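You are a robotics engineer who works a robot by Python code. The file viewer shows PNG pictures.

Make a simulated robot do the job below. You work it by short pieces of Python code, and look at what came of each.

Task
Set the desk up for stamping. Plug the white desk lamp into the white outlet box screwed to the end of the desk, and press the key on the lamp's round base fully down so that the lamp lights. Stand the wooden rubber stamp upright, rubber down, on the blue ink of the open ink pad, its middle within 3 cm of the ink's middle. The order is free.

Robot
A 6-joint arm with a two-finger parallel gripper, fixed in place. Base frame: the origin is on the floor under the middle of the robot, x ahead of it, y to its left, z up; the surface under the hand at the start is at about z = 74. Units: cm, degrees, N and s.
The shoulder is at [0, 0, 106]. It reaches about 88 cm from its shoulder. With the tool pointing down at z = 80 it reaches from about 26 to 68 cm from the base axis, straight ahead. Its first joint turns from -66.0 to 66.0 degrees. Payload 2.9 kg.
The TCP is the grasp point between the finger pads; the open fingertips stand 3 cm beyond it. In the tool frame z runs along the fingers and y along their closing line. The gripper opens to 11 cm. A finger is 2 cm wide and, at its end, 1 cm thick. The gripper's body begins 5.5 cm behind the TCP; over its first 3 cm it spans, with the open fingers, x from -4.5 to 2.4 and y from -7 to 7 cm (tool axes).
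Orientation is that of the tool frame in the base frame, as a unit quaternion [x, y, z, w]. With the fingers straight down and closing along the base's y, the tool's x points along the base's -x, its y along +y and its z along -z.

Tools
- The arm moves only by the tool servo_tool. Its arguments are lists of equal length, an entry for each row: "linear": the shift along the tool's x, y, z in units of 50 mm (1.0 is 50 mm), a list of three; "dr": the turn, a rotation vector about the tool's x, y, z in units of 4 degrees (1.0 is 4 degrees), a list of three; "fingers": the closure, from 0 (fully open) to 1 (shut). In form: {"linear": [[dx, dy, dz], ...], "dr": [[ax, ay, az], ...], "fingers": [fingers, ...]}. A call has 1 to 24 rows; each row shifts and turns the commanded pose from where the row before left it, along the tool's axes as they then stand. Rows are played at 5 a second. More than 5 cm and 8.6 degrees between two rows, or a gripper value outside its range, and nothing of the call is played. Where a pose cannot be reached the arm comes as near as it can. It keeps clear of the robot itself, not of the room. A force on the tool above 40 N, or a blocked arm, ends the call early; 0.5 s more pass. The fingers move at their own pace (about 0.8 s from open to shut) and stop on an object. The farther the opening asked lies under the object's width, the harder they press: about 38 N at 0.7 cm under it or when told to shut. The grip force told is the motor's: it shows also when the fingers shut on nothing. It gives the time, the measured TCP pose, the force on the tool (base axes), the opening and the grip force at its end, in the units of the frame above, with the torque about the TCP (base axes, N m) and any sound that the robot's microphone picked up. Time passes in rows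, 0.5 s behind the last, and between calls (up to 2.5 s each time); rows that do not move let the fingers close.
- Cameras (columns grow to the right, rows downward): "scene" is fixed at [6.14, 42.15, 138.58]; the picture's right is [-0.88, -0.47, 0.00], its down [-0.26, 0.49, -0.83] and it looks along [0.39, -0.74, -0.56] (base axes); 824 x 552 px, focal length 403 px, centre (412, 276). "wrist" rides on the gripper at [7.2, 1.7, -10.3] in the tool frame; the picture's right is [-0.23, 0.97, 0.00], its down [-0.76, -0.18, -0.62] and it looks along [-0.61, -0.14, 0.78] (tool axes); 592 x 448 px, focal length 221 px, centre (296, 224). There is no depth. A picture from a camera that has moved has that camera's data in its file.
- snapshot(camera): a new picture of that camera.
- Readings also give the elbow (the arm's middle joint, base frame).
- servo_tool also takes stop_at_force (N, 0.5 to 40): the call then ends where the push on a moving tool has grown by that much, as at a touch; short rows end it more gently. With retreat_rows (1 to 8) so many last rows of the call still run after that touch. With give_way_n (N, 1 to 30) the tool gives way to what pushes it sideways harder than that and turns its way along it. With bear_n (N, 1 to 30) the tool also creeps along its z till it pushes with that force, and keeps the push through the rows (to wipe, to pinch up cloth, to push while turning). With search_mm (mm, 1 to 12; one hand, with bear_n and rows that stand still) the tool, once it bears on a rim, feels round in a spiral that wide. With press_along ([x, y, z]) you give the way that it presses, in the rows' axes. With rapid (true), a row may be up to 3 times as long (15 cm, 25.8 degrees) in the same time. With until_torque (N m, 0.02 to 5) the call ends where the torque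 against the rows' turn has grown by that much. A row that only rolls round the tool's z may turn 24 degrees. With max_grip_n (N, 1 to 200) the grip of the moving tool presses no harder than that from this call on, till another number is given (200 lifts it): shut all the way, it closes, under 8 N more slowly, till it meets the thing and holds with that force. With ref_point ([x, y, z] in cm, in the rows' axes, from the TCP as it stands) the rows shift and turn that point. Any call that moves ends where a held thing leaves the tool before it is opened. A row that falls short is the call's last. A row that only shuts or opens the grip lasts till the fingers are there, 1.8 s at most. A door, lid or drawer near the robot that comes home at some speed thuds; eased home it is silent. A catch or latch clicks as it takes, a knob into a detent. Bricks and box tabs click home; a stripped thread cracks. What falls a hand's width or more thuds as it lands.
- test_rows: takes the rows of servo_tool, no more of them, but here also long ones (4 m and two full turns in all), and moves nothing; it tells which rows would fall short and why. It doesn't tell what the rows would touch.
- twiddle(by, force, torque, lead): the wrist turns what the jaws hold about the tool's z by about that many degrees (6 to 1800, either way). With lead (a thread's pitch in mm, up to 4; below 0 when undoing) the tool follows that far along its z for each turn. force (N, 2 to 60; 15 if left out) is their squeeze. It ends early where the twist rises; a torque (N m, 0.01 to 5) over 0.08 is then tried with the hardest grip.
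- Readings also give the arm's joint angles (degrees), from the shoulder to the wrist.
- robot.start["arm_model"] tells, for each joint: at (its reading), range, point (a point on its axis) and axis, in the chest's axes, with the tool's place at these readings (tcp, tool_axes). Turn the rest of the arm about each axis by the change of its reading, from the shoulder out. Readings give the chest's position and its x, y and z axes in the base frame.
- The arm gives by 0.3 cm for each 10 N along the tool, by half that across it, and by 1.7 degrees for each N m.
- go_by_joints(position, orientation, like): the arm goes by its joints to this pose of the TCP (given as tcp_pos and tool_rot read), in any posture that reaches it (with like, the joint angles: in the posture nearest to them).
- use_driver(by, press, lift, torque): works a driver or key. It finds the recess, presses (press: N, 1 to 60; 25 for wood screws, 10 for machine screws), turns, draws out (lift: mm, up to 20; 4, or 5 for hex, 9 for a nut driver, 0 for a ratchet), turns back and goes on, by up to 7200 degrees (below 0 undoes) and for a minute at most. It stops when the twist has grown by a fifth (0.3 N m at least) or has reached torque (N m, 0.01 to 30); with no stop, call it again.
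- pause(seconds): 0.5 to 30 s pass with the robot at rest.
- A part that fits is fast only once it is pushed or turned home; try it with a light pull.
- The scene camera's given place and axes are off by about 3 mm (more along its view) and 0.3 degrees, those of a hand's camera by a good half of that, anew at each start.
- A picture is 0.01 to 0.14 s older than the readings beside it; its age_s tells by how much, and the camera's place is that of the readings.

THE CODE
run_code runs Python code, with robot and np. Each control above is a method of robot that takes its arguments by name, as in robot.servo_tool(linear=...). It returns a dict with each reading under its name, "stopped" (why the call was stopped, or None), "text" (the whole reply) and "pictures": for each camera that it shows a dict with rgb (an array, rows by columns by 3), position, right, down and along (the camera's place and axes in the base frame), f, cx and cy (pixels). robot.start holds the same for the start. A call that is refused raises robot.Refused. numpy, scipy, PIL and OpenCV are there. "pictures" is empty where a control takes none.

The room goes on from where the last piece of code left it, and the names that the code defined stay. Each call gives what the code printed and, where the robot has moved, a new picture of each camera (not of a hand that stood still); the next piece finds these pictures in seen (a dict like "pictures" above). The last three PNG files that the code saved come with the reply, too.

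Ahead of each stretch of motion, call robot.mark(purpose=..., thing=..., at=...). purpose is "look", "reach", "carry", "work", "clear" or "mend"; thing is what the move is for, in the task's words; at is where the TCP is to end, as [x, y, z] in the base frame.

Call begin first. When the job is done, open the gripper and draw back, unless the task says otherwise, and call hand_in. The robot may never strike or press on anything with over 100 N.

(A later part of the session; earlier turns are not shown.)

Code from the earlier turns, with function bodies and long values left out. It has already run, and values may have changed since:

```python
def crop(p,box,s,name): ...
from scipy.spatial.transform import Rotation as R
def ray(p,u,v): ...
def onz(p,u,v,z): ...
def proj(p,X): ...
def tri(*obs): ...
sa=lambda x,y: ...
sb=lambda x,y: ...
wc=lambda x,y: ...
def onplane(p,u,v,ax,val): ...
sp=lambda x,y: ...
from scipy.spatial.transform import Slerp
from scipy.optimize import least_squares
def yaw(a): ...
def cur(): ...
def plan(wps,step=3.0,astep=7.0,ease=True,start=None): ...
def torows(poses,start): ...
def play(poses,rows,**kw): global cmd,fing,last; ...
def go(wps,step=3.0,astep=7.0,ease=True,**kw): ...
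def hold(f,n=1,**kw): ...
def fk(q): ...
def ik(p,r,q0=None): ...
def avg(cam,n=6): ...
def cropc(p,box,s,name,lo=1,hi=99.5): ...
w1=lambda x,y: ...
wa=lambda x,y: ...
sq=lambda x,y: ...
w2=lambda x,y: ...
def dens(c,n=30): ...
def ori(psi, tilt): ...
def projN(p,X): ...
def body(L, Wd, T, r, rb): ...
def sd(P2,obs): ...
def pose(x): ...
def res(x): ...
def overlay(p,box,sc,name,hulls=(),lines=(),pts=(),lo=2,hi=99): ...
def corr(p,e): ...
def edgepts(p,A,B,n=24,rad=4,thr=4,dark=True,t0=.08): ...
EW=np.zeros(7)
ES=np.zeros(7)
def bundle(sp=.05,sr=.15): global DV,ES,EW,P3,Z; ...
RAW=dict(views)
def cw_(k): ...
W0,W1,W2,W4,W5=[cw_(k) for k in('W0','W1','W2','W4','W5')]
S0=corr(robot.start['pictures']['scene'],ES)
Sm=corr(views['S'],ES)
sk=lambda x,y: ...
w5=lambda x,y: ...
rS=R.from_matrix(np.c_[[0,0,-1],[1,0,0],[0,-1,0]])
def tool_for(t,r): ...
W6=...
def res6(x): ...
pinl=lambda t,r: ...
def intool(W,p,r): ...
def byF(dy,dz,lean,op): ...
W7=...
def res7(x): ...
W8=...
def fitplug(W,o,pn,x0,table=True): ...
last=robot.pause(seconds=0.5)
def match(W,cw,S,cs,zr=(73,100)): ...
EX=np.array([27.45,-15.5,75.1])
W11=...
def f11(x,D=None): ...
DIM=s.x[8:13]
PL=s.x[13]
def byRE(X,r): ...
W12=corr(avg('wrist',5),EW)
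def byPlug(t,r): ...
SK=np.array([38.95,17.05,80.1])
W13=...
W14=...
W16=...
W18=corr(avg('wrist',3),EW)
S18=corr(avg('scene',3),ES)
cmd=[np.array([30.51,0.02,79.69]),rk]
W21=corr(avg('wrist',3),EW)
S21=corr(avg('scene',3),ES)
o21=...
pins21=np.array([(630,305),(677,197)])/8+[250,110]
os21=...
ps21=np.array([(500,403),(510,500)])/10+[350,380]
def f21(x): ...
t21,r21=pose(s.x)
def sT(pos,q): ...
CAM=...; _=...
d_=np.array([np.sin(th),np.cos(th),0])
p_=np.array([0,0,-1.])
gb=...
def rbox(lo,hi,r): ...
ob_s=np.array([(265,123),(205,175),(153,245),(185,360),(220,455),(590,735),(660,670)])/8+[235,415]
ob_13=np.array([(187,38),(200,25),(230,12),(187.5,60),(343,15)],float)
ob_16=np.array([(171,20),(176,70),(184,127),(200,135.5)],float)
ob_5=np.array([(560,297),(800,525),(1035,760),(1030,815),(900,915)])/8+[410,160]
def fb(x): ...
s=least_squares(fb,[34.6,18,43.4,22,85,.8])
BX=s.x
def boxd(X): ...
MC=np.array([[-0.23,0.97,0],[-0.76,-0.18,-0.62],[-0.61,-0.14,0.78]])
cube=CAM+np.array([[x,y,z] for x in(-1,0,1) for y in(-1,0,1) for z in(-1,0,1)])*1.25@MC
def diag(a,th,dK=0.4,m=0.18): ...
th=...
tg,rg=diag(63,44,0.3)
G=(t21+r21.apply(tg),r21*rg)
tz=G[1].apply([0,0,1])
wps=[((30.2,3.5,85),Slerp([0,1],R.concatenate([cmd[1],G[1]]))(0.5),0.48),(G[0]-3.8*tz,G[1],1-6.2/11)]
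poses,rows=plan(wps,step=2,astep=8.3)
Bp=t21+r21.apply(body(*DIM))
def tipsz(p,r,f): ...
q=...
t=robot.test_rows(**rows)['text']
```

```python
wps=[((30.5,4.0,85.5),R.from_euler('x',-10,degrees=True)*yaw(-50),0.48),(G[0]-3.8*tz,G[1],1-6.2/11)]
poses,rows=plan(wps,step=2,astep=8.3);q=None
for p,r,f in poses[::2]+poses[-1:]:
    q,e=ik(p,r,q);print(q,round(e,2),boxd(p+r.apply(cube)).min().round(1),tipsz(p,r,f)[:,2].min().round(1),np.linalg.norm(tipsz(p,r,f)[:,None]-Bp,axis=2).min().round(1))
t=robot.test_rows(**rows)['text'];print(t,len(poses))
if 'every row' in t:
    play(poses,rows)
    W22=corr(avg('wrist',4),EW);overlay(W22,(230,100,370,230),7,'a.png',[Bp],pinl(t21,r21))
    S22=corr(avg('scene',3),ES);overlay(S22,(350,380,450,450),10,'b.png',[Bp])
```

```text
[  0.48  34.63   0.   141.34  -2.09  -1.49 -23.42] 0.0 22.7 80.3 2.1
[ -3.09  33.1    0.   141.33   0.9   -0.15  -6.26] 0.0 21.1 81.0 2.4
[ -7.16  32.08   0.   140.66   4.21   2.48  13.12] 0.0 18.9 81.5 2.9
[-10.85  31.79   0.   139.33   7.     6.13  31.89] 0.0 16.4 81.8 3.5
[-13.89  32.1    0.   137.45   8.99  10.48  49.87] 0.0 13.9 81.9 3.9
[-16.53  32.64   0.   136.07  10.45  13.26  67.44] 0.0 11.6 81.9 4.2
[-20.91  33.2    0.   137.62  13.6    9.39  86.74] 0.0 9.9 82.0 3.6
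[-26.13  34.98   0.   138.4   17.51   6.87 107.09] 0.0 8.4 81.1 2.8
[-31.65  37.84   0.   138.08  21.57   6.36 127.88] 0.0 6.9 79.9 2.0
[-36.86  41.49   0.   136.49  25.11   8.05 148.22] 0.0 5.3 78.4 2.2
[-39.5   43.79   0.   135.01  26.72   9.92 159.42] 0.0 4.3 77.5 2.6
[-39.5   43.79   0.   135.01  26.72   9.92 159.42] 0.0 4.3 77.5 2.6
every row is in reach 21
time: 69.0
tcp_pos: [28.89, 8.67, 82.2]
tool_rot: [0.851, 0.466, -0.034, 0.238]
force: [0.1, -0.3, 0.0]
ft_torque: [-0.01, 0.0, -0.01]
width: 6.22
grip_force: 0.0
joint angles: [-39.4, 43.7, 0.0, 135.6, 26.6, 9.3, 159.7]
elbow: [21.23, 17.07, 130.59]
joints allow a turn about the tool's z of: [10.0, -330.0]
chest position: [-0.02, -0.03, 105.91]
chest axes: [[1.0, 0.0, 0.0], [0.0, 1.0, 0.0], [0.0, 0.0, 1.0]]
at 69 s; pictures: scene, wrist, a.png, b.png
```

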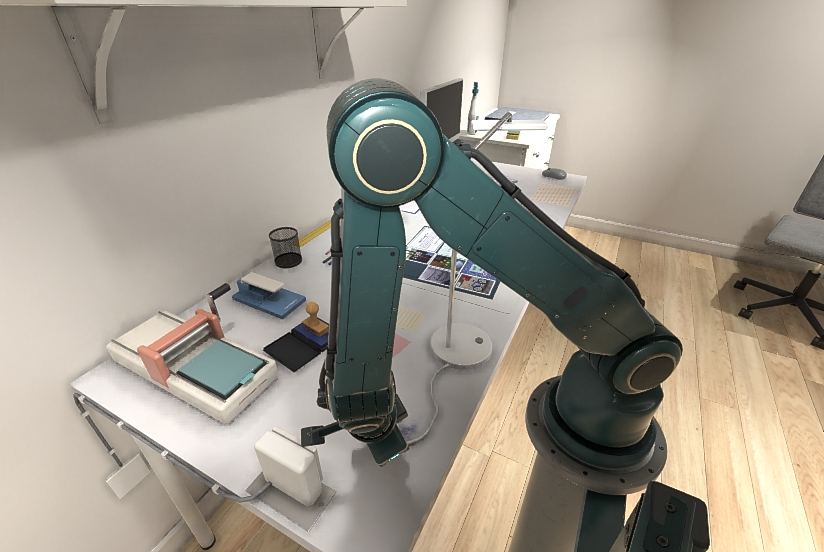

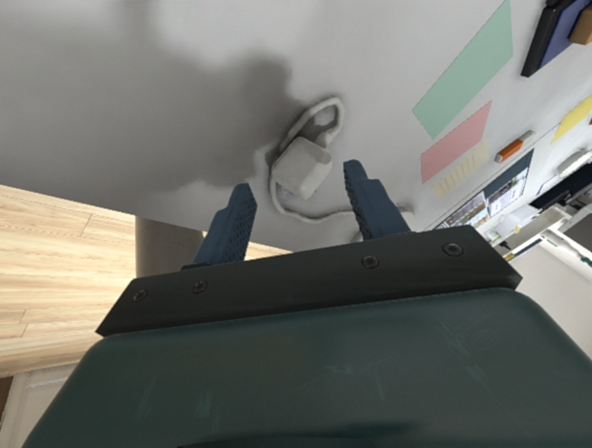

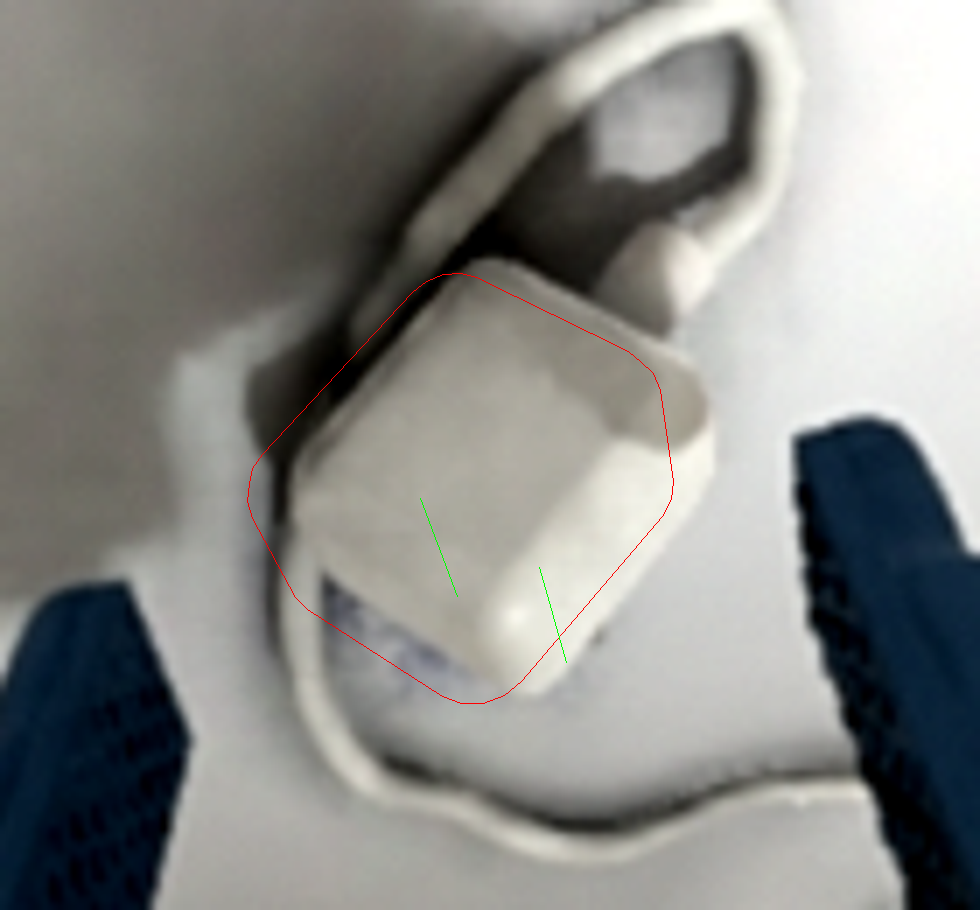

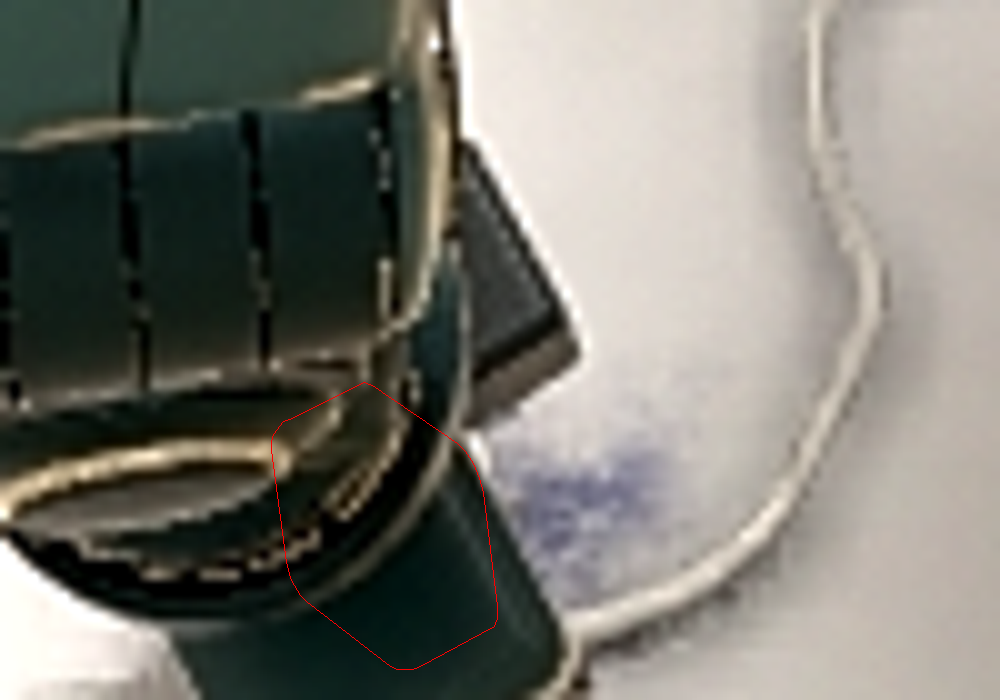

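```python
o22=np.array([(292,490),(305,450),(380,362),(450,282),(490,257),(530,270),(600,308),(680,355),(707,395),(714,460),(690,508),(620,597),(560,675),(525,697),(490,685),(420,635),(335,577)])/7+[230,100]
def f22(x):
    t,r=pose(x);B=t+r.apply(body(*DIM));tips=t+r.apply([[0,-.95,-PL+.2],[0,.95,-PL+.2]])
    return np.r_[sd(projN(W22,B),o22),sd(projN(W21,B+x[9:12]),o21),(projN(W21,tips+x[9:12])-pins21).ravel(),sd(projN(S21,B+x[6:9]),os21),(projN(S21,tips+x[6:9])-ps21).ravel(),x[6:12]/.2]
s=least_squares(f22,np.r_[t21,r21.as_euler('ZYX',degrees=True),np.zeros(6)]);print(s.x,s.cost,np.abs(s.fun).max())
t22,r22=pose(s.x);Bp=t22+r22.apply(body(*DIM))
overlay(W22,(230,100,370,230),7,'a.png',[Bp],pinl(t22,r22),[t22+r22.apply([3.43,0,1.15])])
# tool pose as the camera gives it
Ts=[intool(W,np.array(p),R.from_quat(q)) for W,p,q in[(corr(RAW['W0'],EW),[35.67,-28.86,116.35],[0,1,0,0]),(corr(RAW['W1'],EW),[49.06,2.06,91.73],[0.765,-0.644,0,0.002]),(corr(RAW['W5'],EW),[29.36,-1.48,86.59],[-0.171,0.985,0.005,0.033]),(W6,[28.61,-0.61,81.73],[-0.223,0.97,0.021,0.094]),(W7,[28.83,-0.55,79.29],[-0.224,0.97,0.022,0.095]),(W8,[28.95,-0.26,79.45],[-0.332,0.938,-0.006,0.098]),(W11,[34.82,4.0,92.06],[-0.207,0.931,-0.271,-0.129]),(W12,[35.8,9.04,89.12],[0.738,0.674,0,-0.002]),(W13,[38.61,8.98,81.06],[0.651,0.606,0.33,-0.316]),(W14,[35.53,9.15,93.09],[0.809,0.588,0.001,-0.004]),(W18,[30.55,0.17,83.04],[-0.226,0.973,0.012,0.049]),(W21,[30.03,0.47,83.26],[-0.226,0.973,0.012,0.053]),(W22,[28.89,8.67,82.2],[0.851,0.466,-0.034,0.238])]]
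print(np.array([T['position'] for T in Ts]))
CP=np.mean([T['position'] for T in Ts],0);CR=R.concatenate([R.from_matrix(np.c_[T['right'],T['down'],T['along']]) for T in Ts]).mean()
def toolof(W):
    r=R.from_matrix(np.c_[W['right'],W['down'],W['along']])*CR.inv();return W['position']-r.apply(CP),r
p,r=toolof(W22);print(CP,p,cmd[0],np.degrees((r*cmd[1].inv()).as_rotvec()))
T=intool(W22,p,r)
print('finger corners',onplane(T,230+795/7,100+438/7,2,3.1),onplane(T,230+127/7,100+581/7,2,3.1),onplane(T,230+192/7,100+742/7,2,3.1))
G=(t22+r22.apply(tg),r22*rg);print(G[0],ik(*G),boxd(G[0]+G[1].apply(cube)).min(),tipsz(*G,1-5.6/11))
```

```text
[ 29.72   4.53  76.57 -21.69  21.58 -80.14  -0.17   0.17  -0.14  -0.4
   0.29  -0.04] 11.178271204082279 1.9800104999052994
[[  7.14   1.54 -10.31]
 [  7.23   1.7  -10.45]
 [  7.09   1.57 -10.4 ]
 [  7.22   1.74 -10.38]
 [  7.     1.66 -10.6 ]
 [  7.2    1.55 -10.37]
 [  7.24   1.65 -10.36]
 [  7.24   1.68 -10.38]
 [  7.41   1.61 -10.36]
 [  7.24   1.59 -10.43]
 [  7.21   1.64 -10.51]
 [  7.1    1.64 -10.5 ]
 [  7.13   1.72 -10.41]]
[  7.19   1.64 -10.42] [28.92  8.6  82.22] [28.96  8.8  82.09] [ 0.26 -0.09 -0.03]
finger corners [0.9  3.29 3.1 ] [ 0.92 -3.17  3.1 ] [-1.01 -3.19  3.1 ]
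[29.96  6.8  78.8 ] (array([-35.24,  49.8 ,   0.  , 134.26,  26.64,   2.76, 157.91]), 6.080759452226741e-13) 1.3962648761694074 [[27.65  5.95 75.28]
 [26.83  6.4  74.91]
 [32.19  3.42 77.37]
 [33.    2.97 77.74]
 [28.77  7.51 74.74]
 [27.95  7.96 74.36]
 [33.31  4.99 76.82]
 [34.12  4.54 77.19]]
at 69 s; pictures: a.png
```

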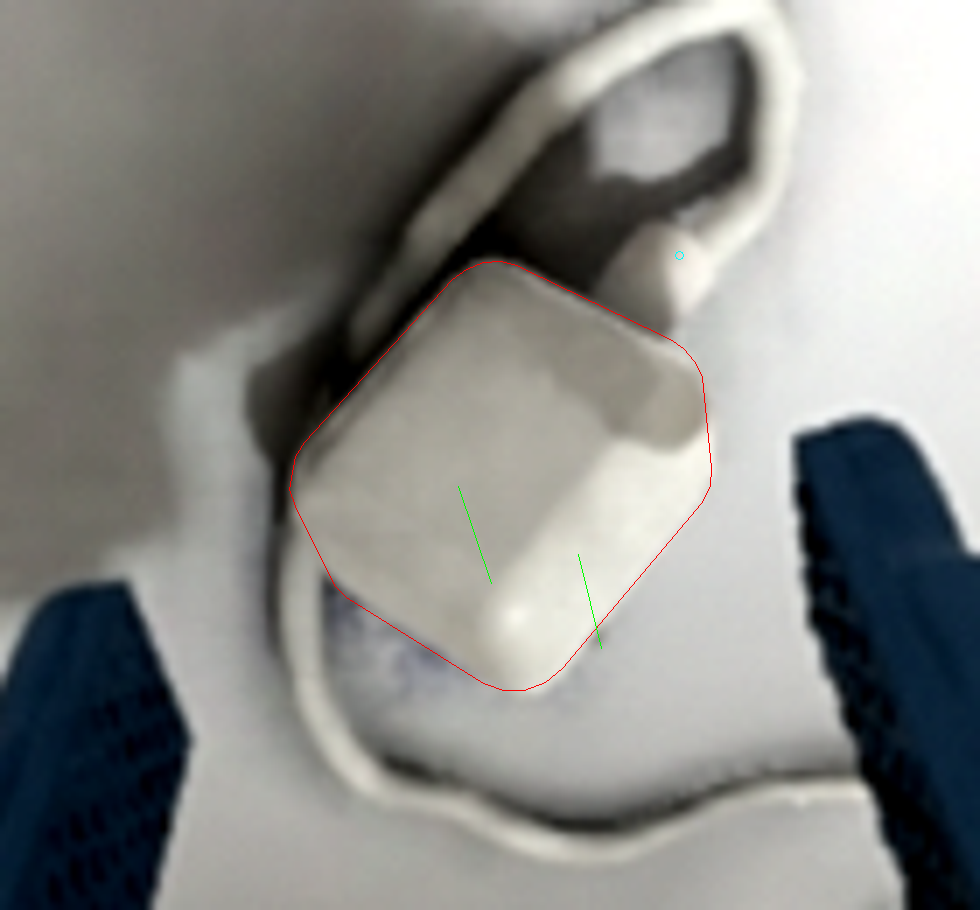

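```python
tz=G[1].apply([0,0,1]);off=(cmd[0]-p)*0.5
go([(G[0]+off-1.8*tz,G[1],1-5.9/11),(G[0]+off,G[1],1-5.7/11)],step=0.45,stop_at_force=4)
W23=corr(avg('wrist',4),EW);overlay(W23,(230,110,370,250),7,'a.png',[Bp],pinl(t22,r22))
print(toolof(W23)[0],G[0])
```

```text
time: 71.8
tcp_pos: [29.9, 6.84, 78.73]
tool_rot: [0.851, 0.47, -0.028, 0.234]
force: [-0.4, -0.4, 0.4]
ft_torque: [-0.05, 0.04, 0.02]
width: 5.57
grip_force: 0.0
joint angles: [-35.3, 50.1, 0.0, 134.6, 26.5, 1.9, 158.2]
elbow: [24.54, 17.55, 127.29]
joints allow a turn about the tool's z of: [10.0, -330.0]
chest position: [-0.02, -0.03, 105.91]
chest axes: [[1.0, 0.0, 0.0], [0.0, 1.0, 0.0], [0.0, 0.0, 1.0]]
[29.81  6.75 78.75] [29.96  6.8  78.8 ]
at 72 s; pictures: scene, wrist, a.png
```

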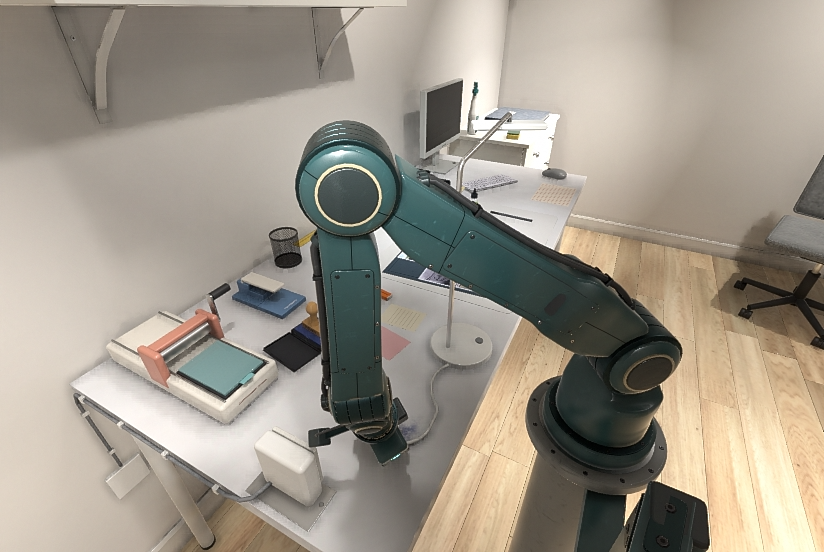

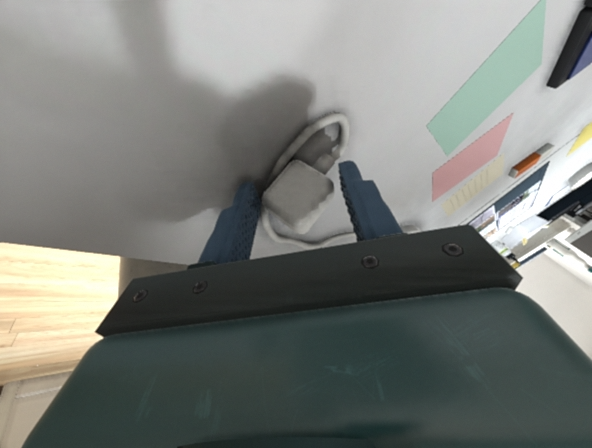

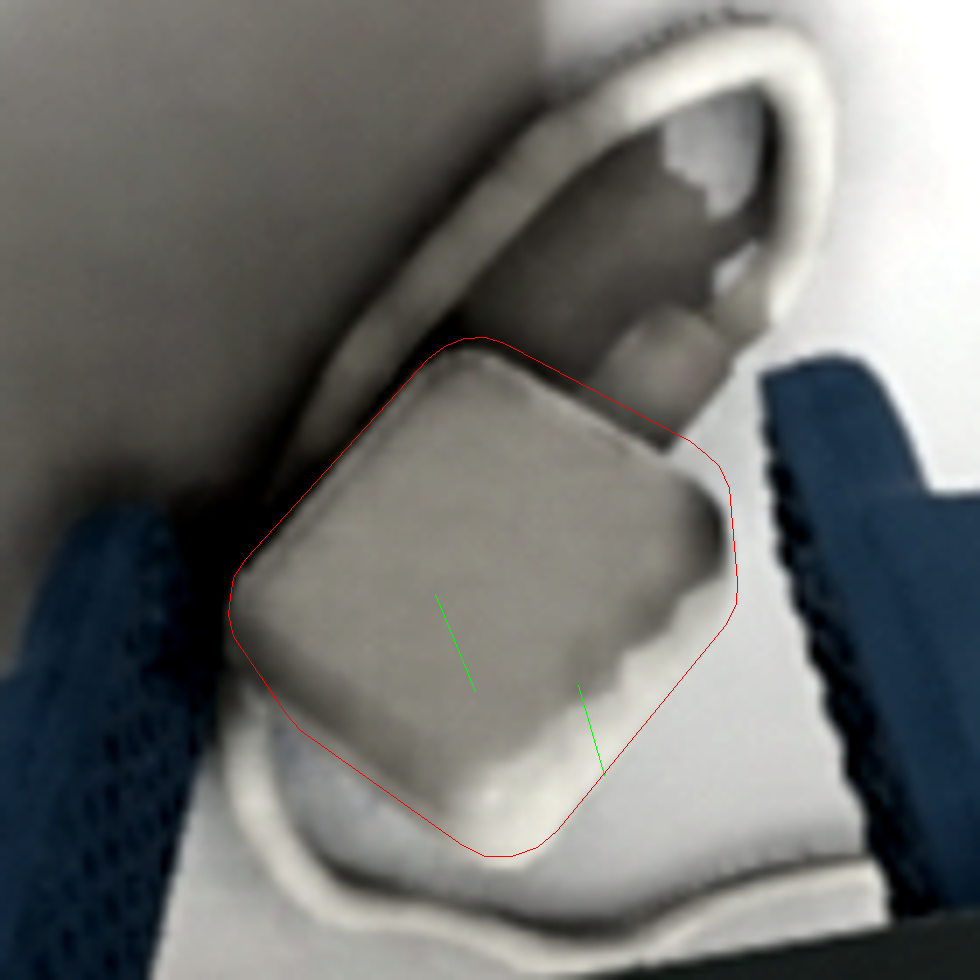

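```python
o23=np.array([(232,610),(250,562),(330,470),(420,372),(465,346),(500,358),(590,406),(690,472),(724,515),(722,560),(510,868),(470,858),(400,812),(320,755),(260,690)])/7+[230,110]
overlay(W23,(250,145,350,245),10,'a.png',lo=45,hi=100)
def f23(x):
    t=t22+x[:3];r=R.from_rotvec(np.radians(x[3:6]))*r22
    return np.r_[sd(projN(W23,t+r.apply(body(*DIM))),o23),x[:3]/.2,x[3:]/2]
s=least_squares(f23,np.zeros(6));print(s.x,s.fun)
t23=t22+s.x[:3];r23=R.from_rotvec(np.radians(s.x[3:6]))*r22
p,r=toolof(W23);Bt=r.inv().apply(t23+r23.apply(body(*DIM))-p)
for sg in(-1,1):
    for lv in(0,1):
        b=Bt[lv::4];print(sg,b[(sg*b[:,1]).argmax()])
print((r.inv()*r23).as_matrix())
```

```text
[-0.14 -0.09 -0.06  0.95 -0.38  0.34] [-0.75  0.1   0.32  0.05  0.61 -0.15 -0.03 -1.04  0.28 -0.57  0.51 -0.3
 -0.17 -0.12 -0.14 -0.69 -0.45 -0.29  0.48 -0.19  0.17]
-1 [-1.39 -2.35  2.81]
-1 [ 0.03 -2.35  2.06]
1 [-1.28  2.41  3.05]
1 [0.14 2.41 2.3 ]
[[ 0.32  0.34  0.89]
 [ 0.72 -0.7   0.  ]
 [ 0.62  0.63 -0.47]]
at 72 s; pictures: a.png
```

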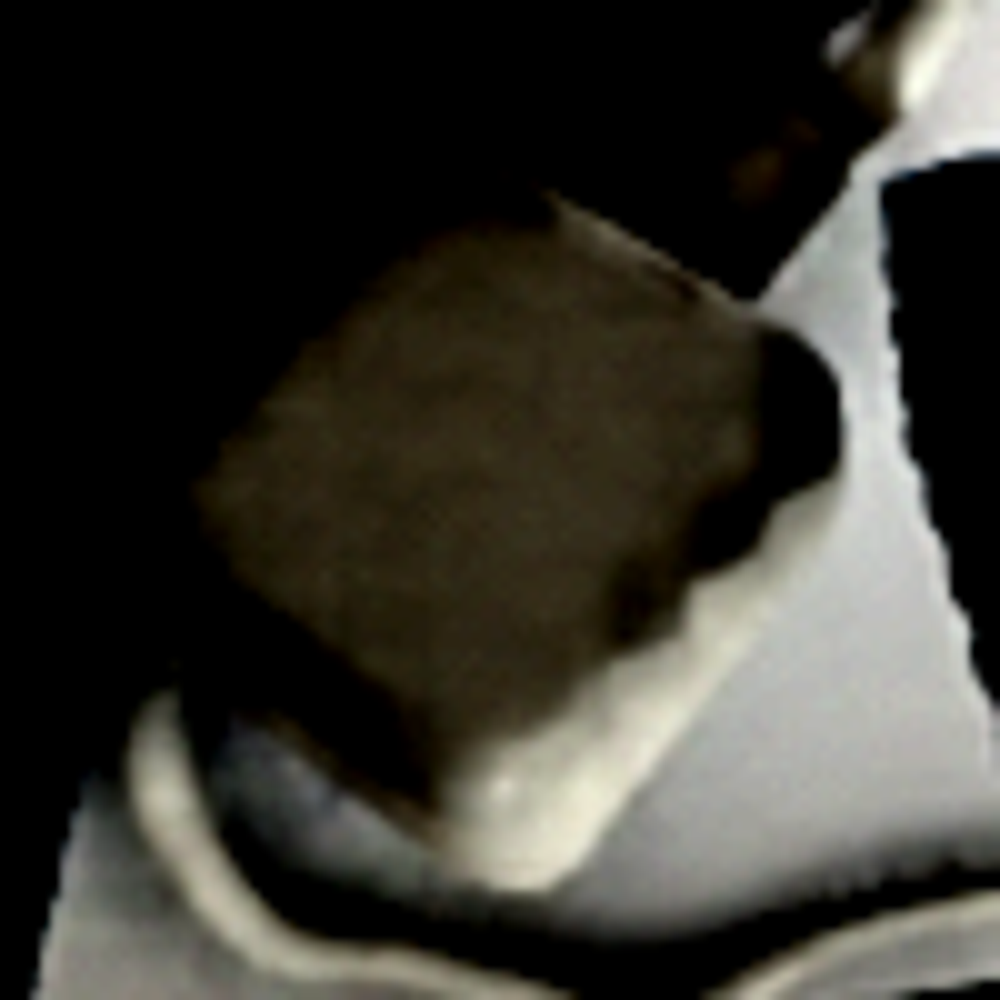

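```python
hold(1.0,1,max_grip_n=7)
W24=corr(avg('wrist',3),EW);overlay(W24,(230,110,370,250),7,'a.png',[t23+r23.apply(body(*DIM))])
if 4.45<last['width']<5.4:
    hold(1.0,1,max_grip_n=200)
    W25=corr(avg('wrist',3),EW);overlay(W25,(230,110,370,250),7,'b.png',[t23+r23.apply(body(*DIM))])
```

```text
time: 72.8
tcp_pos: [29.89, 6.84, 78.73]
tool_rot: [0.852, 0.468, -0.029, 0.234]
force: [0.7, -0.8, -0.3]
mean force: [-0.23, 0.04, -0.05]
ft_torque: [-0.02, 0.0, -0.04]
width: 5.32
grip_force: 9.8
joint angles: [-35.3, 50.1, 0.0, 134.5, 26.4, 2.1, 158.4]
elbow: [24.54, 17.55, 127.29]
joints allow a turn about the tool's z of: [10.0, -330.0]
chest position: [-0.02, -0.03, 105.91]
chest axes: [[1.0, 0.0, 0.0], [0.0, 1.0, 0.0], [0.0, 0.0, 1.0]]
time: 73.3
tcp_pos: [29.89, 6.84, 78.73]
tool_rot: [0.852, 0.468, -0.029, 0.234]
force: [-0.2, -0.7, -0.5]
mean force: [0.07, -0.22, -0.02]
ft_torque: [-0.02, 0.01, -0.01]
width: 5.25
grip_force: 37.8
joint angles: [-35.3, 50.1, 0.0, 134.5, 26.4, 2.1, 158.4]
elbow: [24.54, 17.55, 127.29]
joints allow a turn about the tool's z of: [10.0, -330.0]
chest position: [-0.02, -0.03, 105.91]
chest axes: [[1.0, 0.0, 0.0], [0.0, 1.0, 0.0], [0.0, 0.0, 1.0]]
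at 73 s; pictures: scene, wrist, a.png, b.png
```

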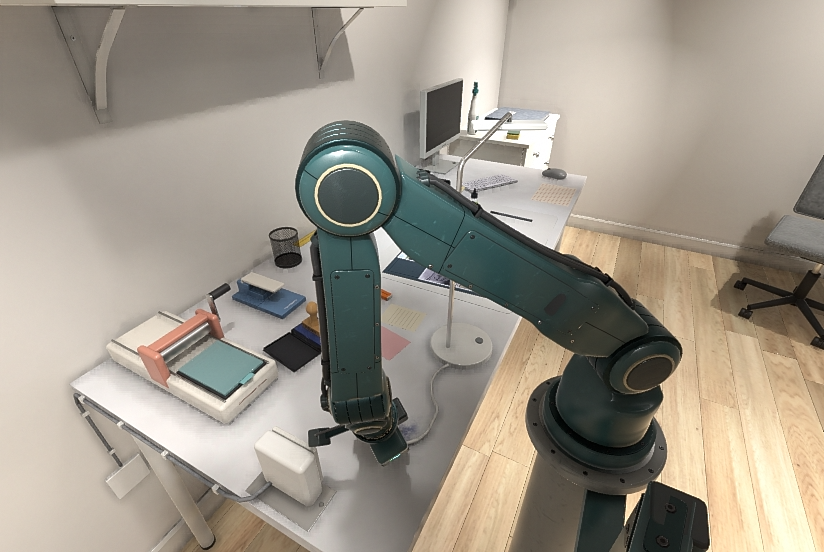

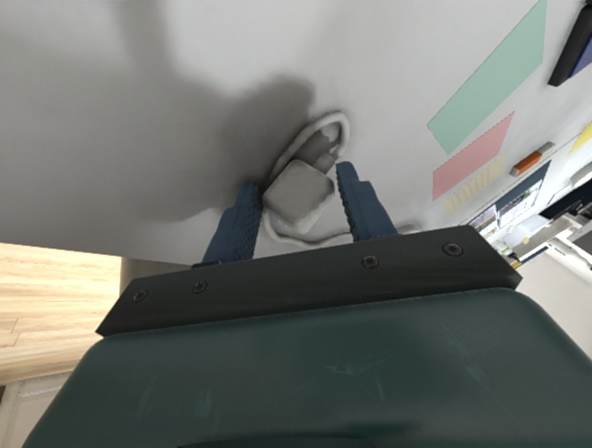

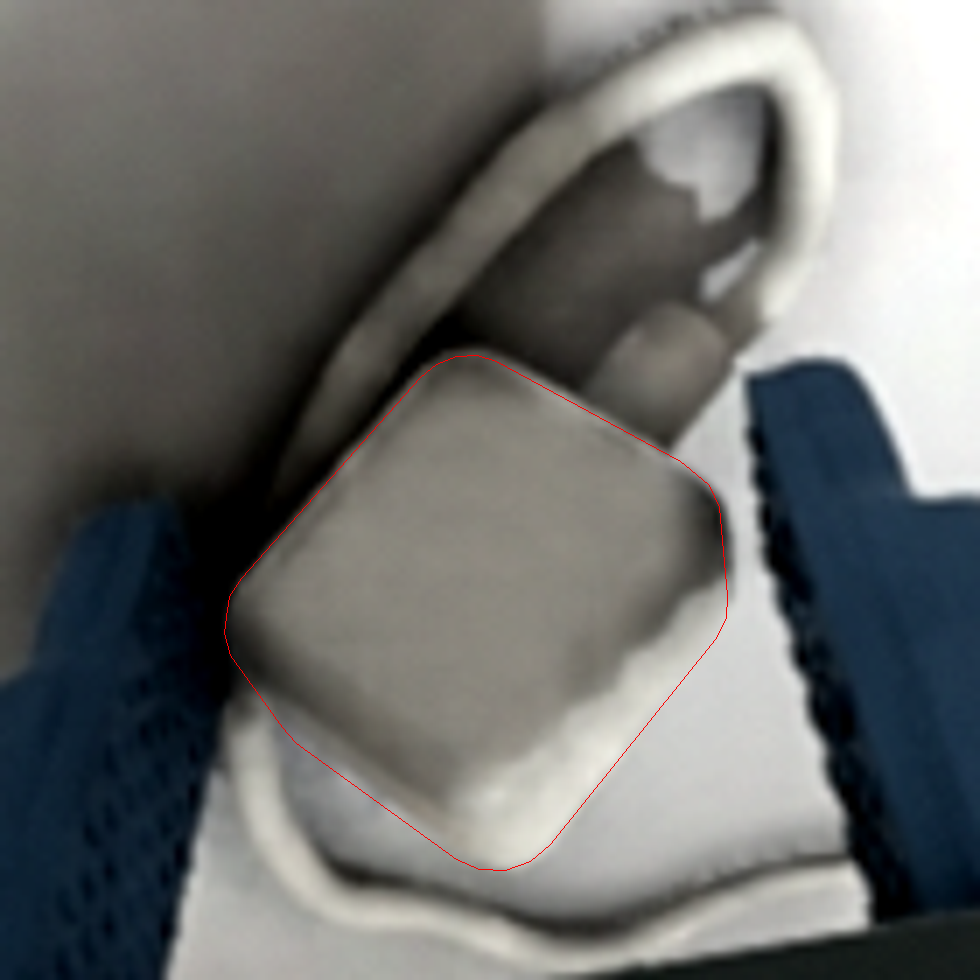

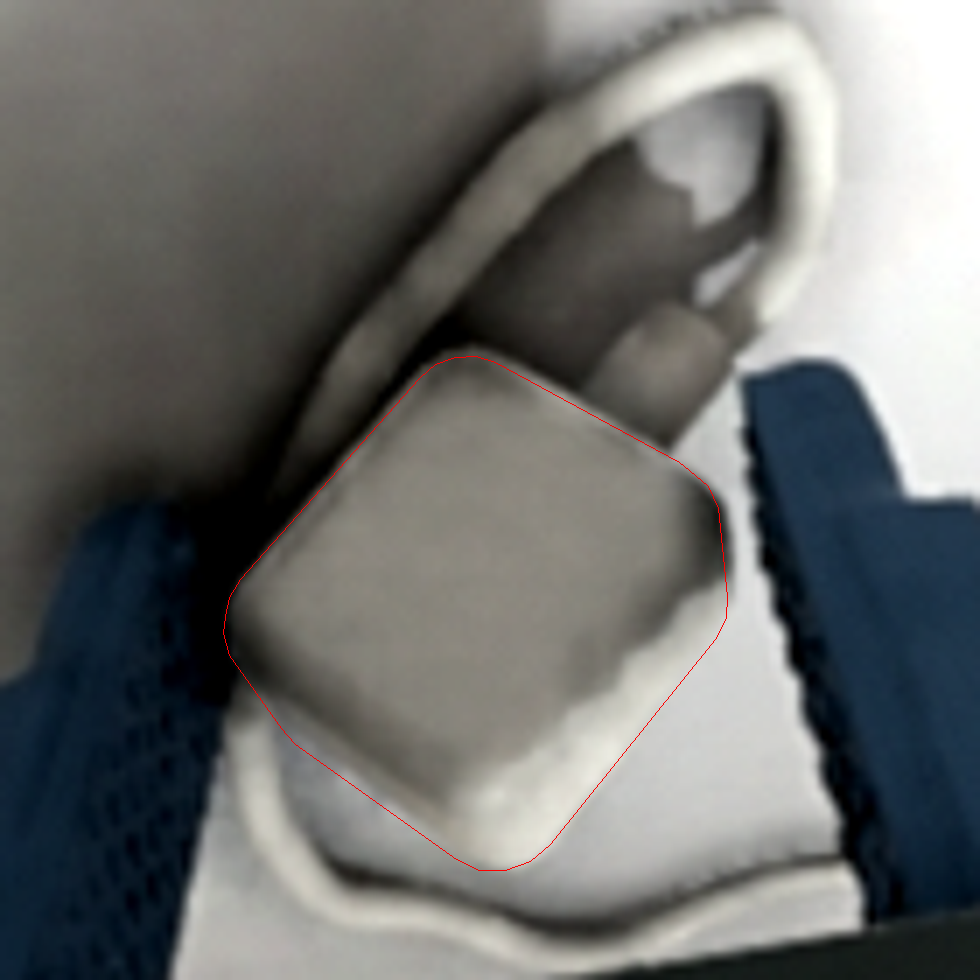

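```python
p,r=toolof(W23);tH=r.inv().apply(t23-p);rH=r.inv()*r23;RE=tH+rH.apply([3.43,0,1.15]);print(tH,RE)
A=byPlug(SK+[0,-4.0,0],rS);print(A[0],ik(*A,[0,50,0,140,-50,-50,-130]))
robot.mark(purpose='carry',thing="white desk lamp's plug",at=A[0].round(1).tolist())
wps=[(cmd[0]+[0.3,-0.3,3.5],R.from_euler('z',6,degrees=True)*cmd[1]),((31.8,5,85),R.from_euler('x',-10,degrees=True)*yaw(-50)),((33.5,5,85.5),yaw(35))]
poses,rows=plan(wps,step=1.4,astep=8.3);q=None
for p,r,f in poses[::2]+poses[-1:]:
    q,e=ik(p,r,q);print(q,round(e,2),boxd(p+r.apply(cube)).min().round(1),p+r.apply(RE),np.linalg.norm(EX-p-r.apply(RE)).round(1))
t=robot.test_rows(**{k:v[:24] for k,v in rows.items()})['text'];print(t,len(poses))
if 'every row' in t:
    play(poses,rows)
    W26=corr(avg('wrist',4),EW);p,r=toolof(W26);Bp=p+r.apply(tH+rH.apply(body(*DIM)));pl_=pinl(p+r.apply(tH),r*rH)
    overlay(W26,(230,110,370,250),7,'a.png',[Bp],pl_)
    S26=corr(avg('scene',4),ES);overlay(S26,(320,360,440,460),9,'b.png',[Bp],pl_)
```

```text
[-1.34  0.03  2.93] [0.79 2.49 4.51]
[37.56 10.5  81.5 ] (array([   9.49,   61.9 ,    0.  ,  143.5 ,  -60.24,  -49.53, -151.25]), 3.573087052220264e-14)
[-35.35  48.72   0.   134.7   26.74   2.97 156.92] 0.0 1.9 [33.27  4.46 76.08] 20.8
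[-35.14  43.95   0.   136.92  27.17   3.34 152.04] 0.0 4.3 [33.63  4.5  78.56] 21.2
[-31.85  40.32   0.   138.27  24.15   2.31 135.84] 0.0 6.0 [33.96  4.94 79.38] 21.9
[-27.02  37.22   0.   138.33  19.59   3.22 115.31] 0.0 7.2 [34.06  5.39 79.78] 22.4
[-22.32  35.18   0.   137.11  15.21   6.4   95.08] 0.0 8.4 [33.92  5.76 80.02] 22.8
[-18.54  34.35   0.   134.77  11.65  11.47  76.09] 0.0 9.8 [33.56  6.11 80.14] 23.0
[-16.45  34.22   0.   132.91   9.54  14.95  58.88] 0.0 11.3 [33.14  6.55 80.23] 23.3
[-15.16  33.67   0.   133.26   8.05  13.58  42.27] 0.0 13.1 [32.87  6.93 80.4 ] 23.7
[-13.59  33.27   0.   133.29   6.19  12.86  25.41] 0.0 15.0 [32.51  7.14 80.57] 23.8
[-11.87  33.08   0.   132.93   4.13  12.92   8.44] 0.0 16.9 [32.12  7.15 80.73] 23.8
[-10.17  33.14   0.   132.17   2.04  13.81  -8.49] 0.0 18.4 [31.75  6.98 80.87] 23.6
[ -8.81  33.39   0.   131.18   0.35  15.21 -23.15] 0.0 19.5 [31.48  6.68 80.97] 23.3
[ -8.53  33.47   0.   130.92  -0.    15.61 -26.48] 0.0 19.7 [31.43  6.59 80.99] 23.2
every row is in reach 24
time: 78.6
tcp_pos: [33.38, 4.96, 85.34]
tool_rot: [-0.301, 0.954, 0.001, 0.0]
force: [-0.1, 0.9, -0.3]
ft_torque: [-0.01, 0.05, -0.06]
width: 5.24
grip_force: 38.1
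joint angles: [-8.4, 33.7, 0.0, 131.3, -0.1, 14.9, -26.6]
elbow: [22.54, 3.47, 135.11]
joints allow a turn about the tool's z of: [190.0, -140.0]
chest position: [-0.02, -0.03, 105.91]
chest axes: [[1.0, 0.0, 0.0], [0.0, 1.0, 0.0], [0.0, 0.0, 1.0]]
at 79 s; pictures: scene, wrist, a.png, b.png
```

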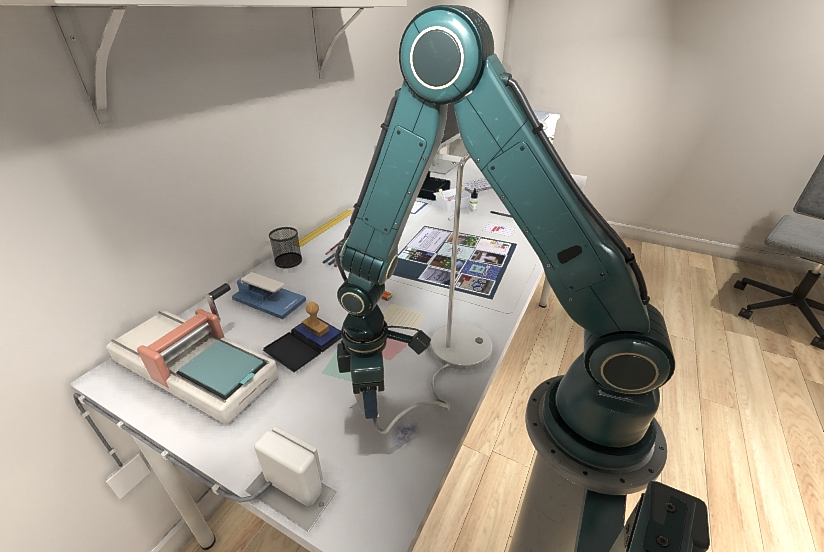

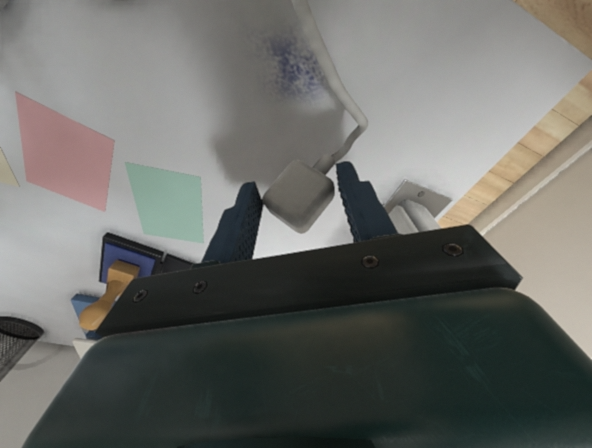

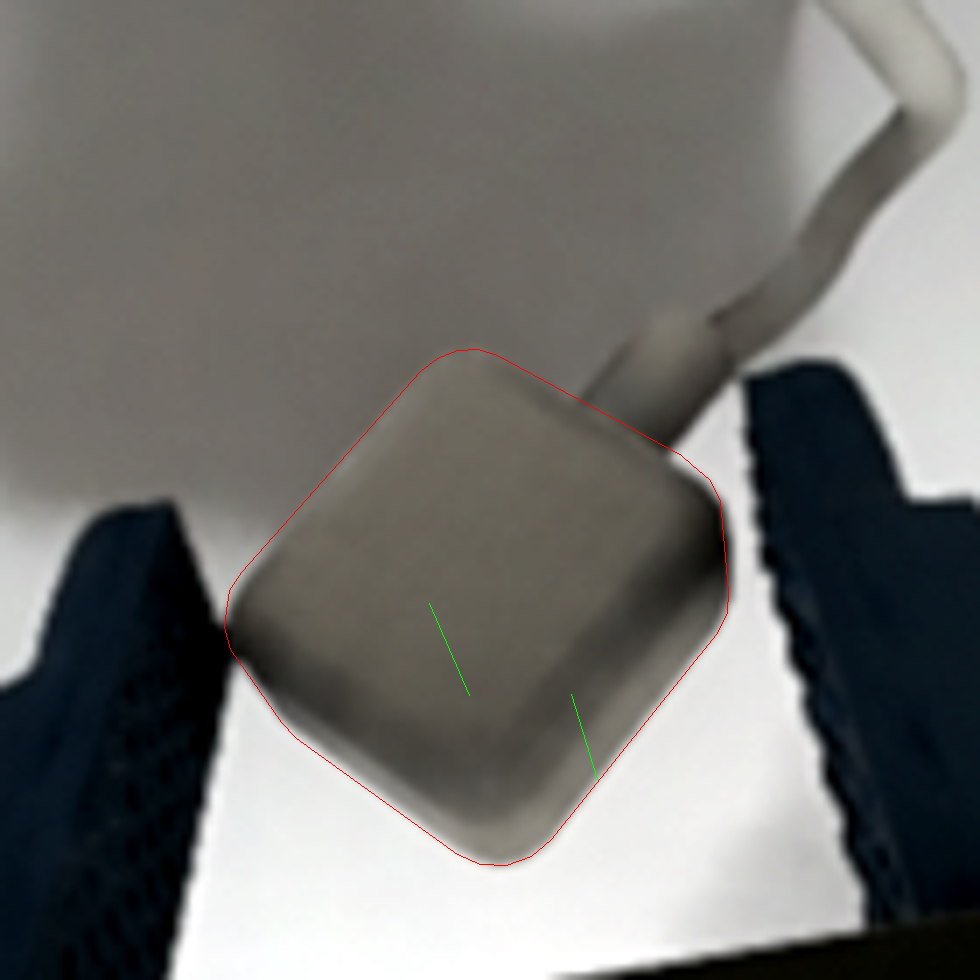

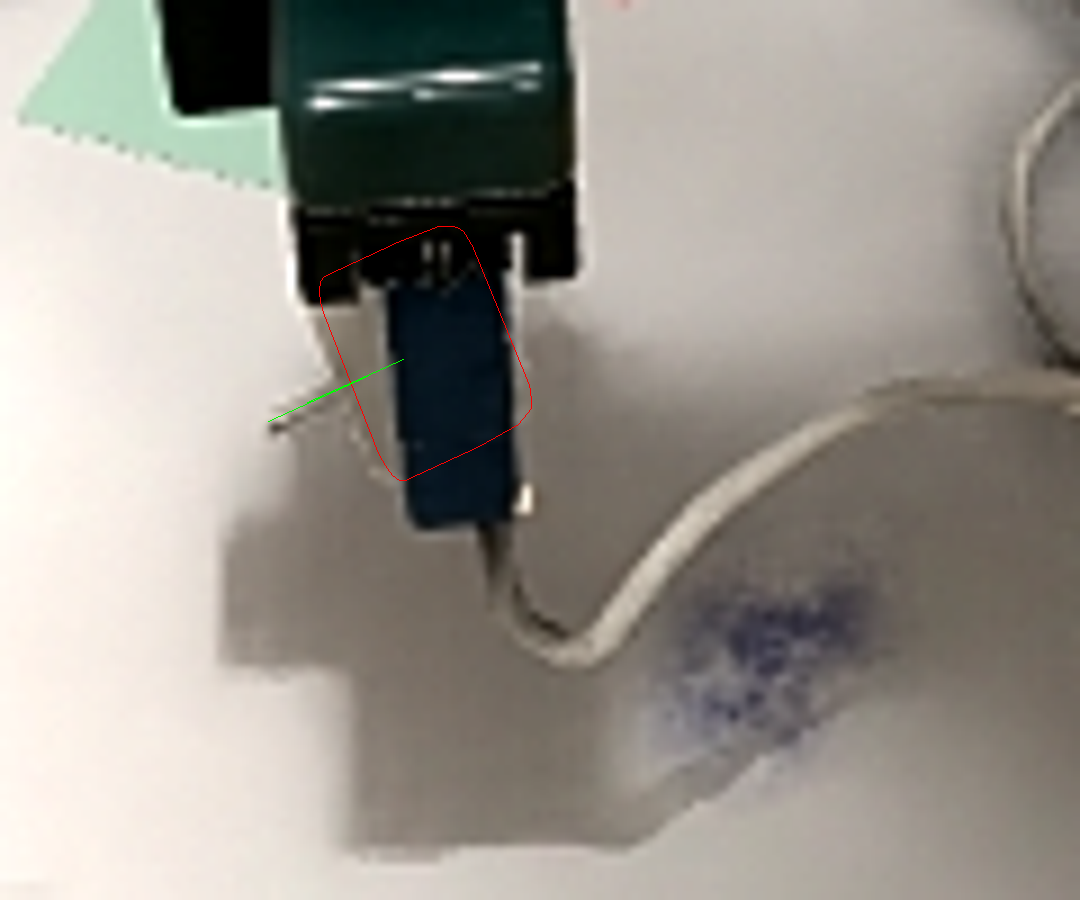

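```python
qA,_=ik(*A,[0,50,0,140,-50,-50,-130]);q0=np.array(last['joint angles'])
rm=fk((q0+qA)/2)[1]
mid=(np.array([37.5,10.0,82.2])-rm.apply(tH),rm)
poses,rows=plan([mid,A],step=1.2,astep=6);q=None
for p,r,f in poses[::2]+poses[-1:]:
    q,e=ik(p,r,q);print(q,round(e,2),'cam',(p+r.apply(cube))[:,2].min().round(1),boxd(p+r.apply(gb)).min().round(1),p+r.apply(tH+rH.apply([0,0,-PL])),np.linalg.norm(EX-p-r.apply(RE)).round(1))
t=robot.test_rows(**rows)['text'];print(t,len(poses))
if 'every row' in t:
    play(poses,rows)
    W27=corr(avg('wrist',5),EW);p,r=toolof(W27);Bp=p+r.apply(tH+rH.apply(body(*DIM)));pl_=pinl(p+r.apply(tH),r*rH)
    overlay(W27,(210,100,400,280),5.5,'a.png',[Bp],pl_,[SK+[-.95,0,0],SK+[.95,0,0]])
    S27=corr(avg('scene',4),ES);overlay(S27,(270,380,390,480),9,'b.png',[Bp],pl_)
```

```text
[ -7.99  33.37   0.   131.32  -0.78  14.2  -28.71] 0.0 cam 94.9 8.0 [36.34  7.08 81.63] 23.3
[ -5.32  33.36   0.   132.83  -4.75   8.3  -38.93] 0.0 cam 93.9 8.6 [37.05  7.99 81.89] 23.7
[ -1.73  34.33   0.   134.02 -10.45   2.43 -51.65] 0.0 cam 92.4 9.2 [37.63  9.1  82.09] 24.3
[  2.23  36.33   0.   134.5  -17.2   -1.94 -65.44] 0.0 cam 90.8 9.7 [37.95 10.22 82.22] 25.0
[  6.23  39.27   0.   134.14 -24.6   -4.26 -79.87] 0.0 cam 89.1 10.0 [38.01 11.3  82.29] 25.8
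[  9.09  42.42   0.   134.09 -30.83  -7.09 -93.49] 0.0 cam 87.4 9.9 [37.96 12.26 82.23] 26.5
[   8.33   45.29    0.    138.33  -33.65  -21.68 -105.23] 0.0 cam 86.0 8.6 [38.38 13.07 81.69] 27.4
[   8.18   51.11    0.    141.53  -41.07  -36.42 -121.5 ] 0.0 cam 84.4 7.3 [38.72 14.04 80.98] 28.4
[   9.13   59.43    0.    143.25  -55.35  -47.57 -144.24] 0.0 cam 82.9 6.1 [38.92 14.99 80.27] 29.5
[   9.49   61.9     0.    143.5   -60.24  -49.53 -151.25] 0.0 cam 82.6 5.9 [38.95 15.21 80.1 ] 29.8
every row is in reach 18
time: 82.7
tcp_pos: [37.53, 10.36, 81.62]
tool_rot: [0.699, -0.565, 0.111, -0.425]
force: [-0.2, 0.3, 0.3]
ft_torque: [0.03, 0.03, -0.03]
width: 5.25
grip_force: 38.1
joint angles: [10.1, 62.4, 0.0, 143.6, -61.3, -49.2, -152.8]
elbow: [33.32, -5.94, 120.32]
joints allow a turn about the tool's z of: [320.0, -20.0]
chest position: [-0.02, -0.03, 105.91]
chest axes: [[1.0, 0.0, 0.0], [0.0, 1.0, 0.0], [0.0, 0.0, 1.0]]
at 83 s; pictures: scene, wrist, a.png, b.png
```

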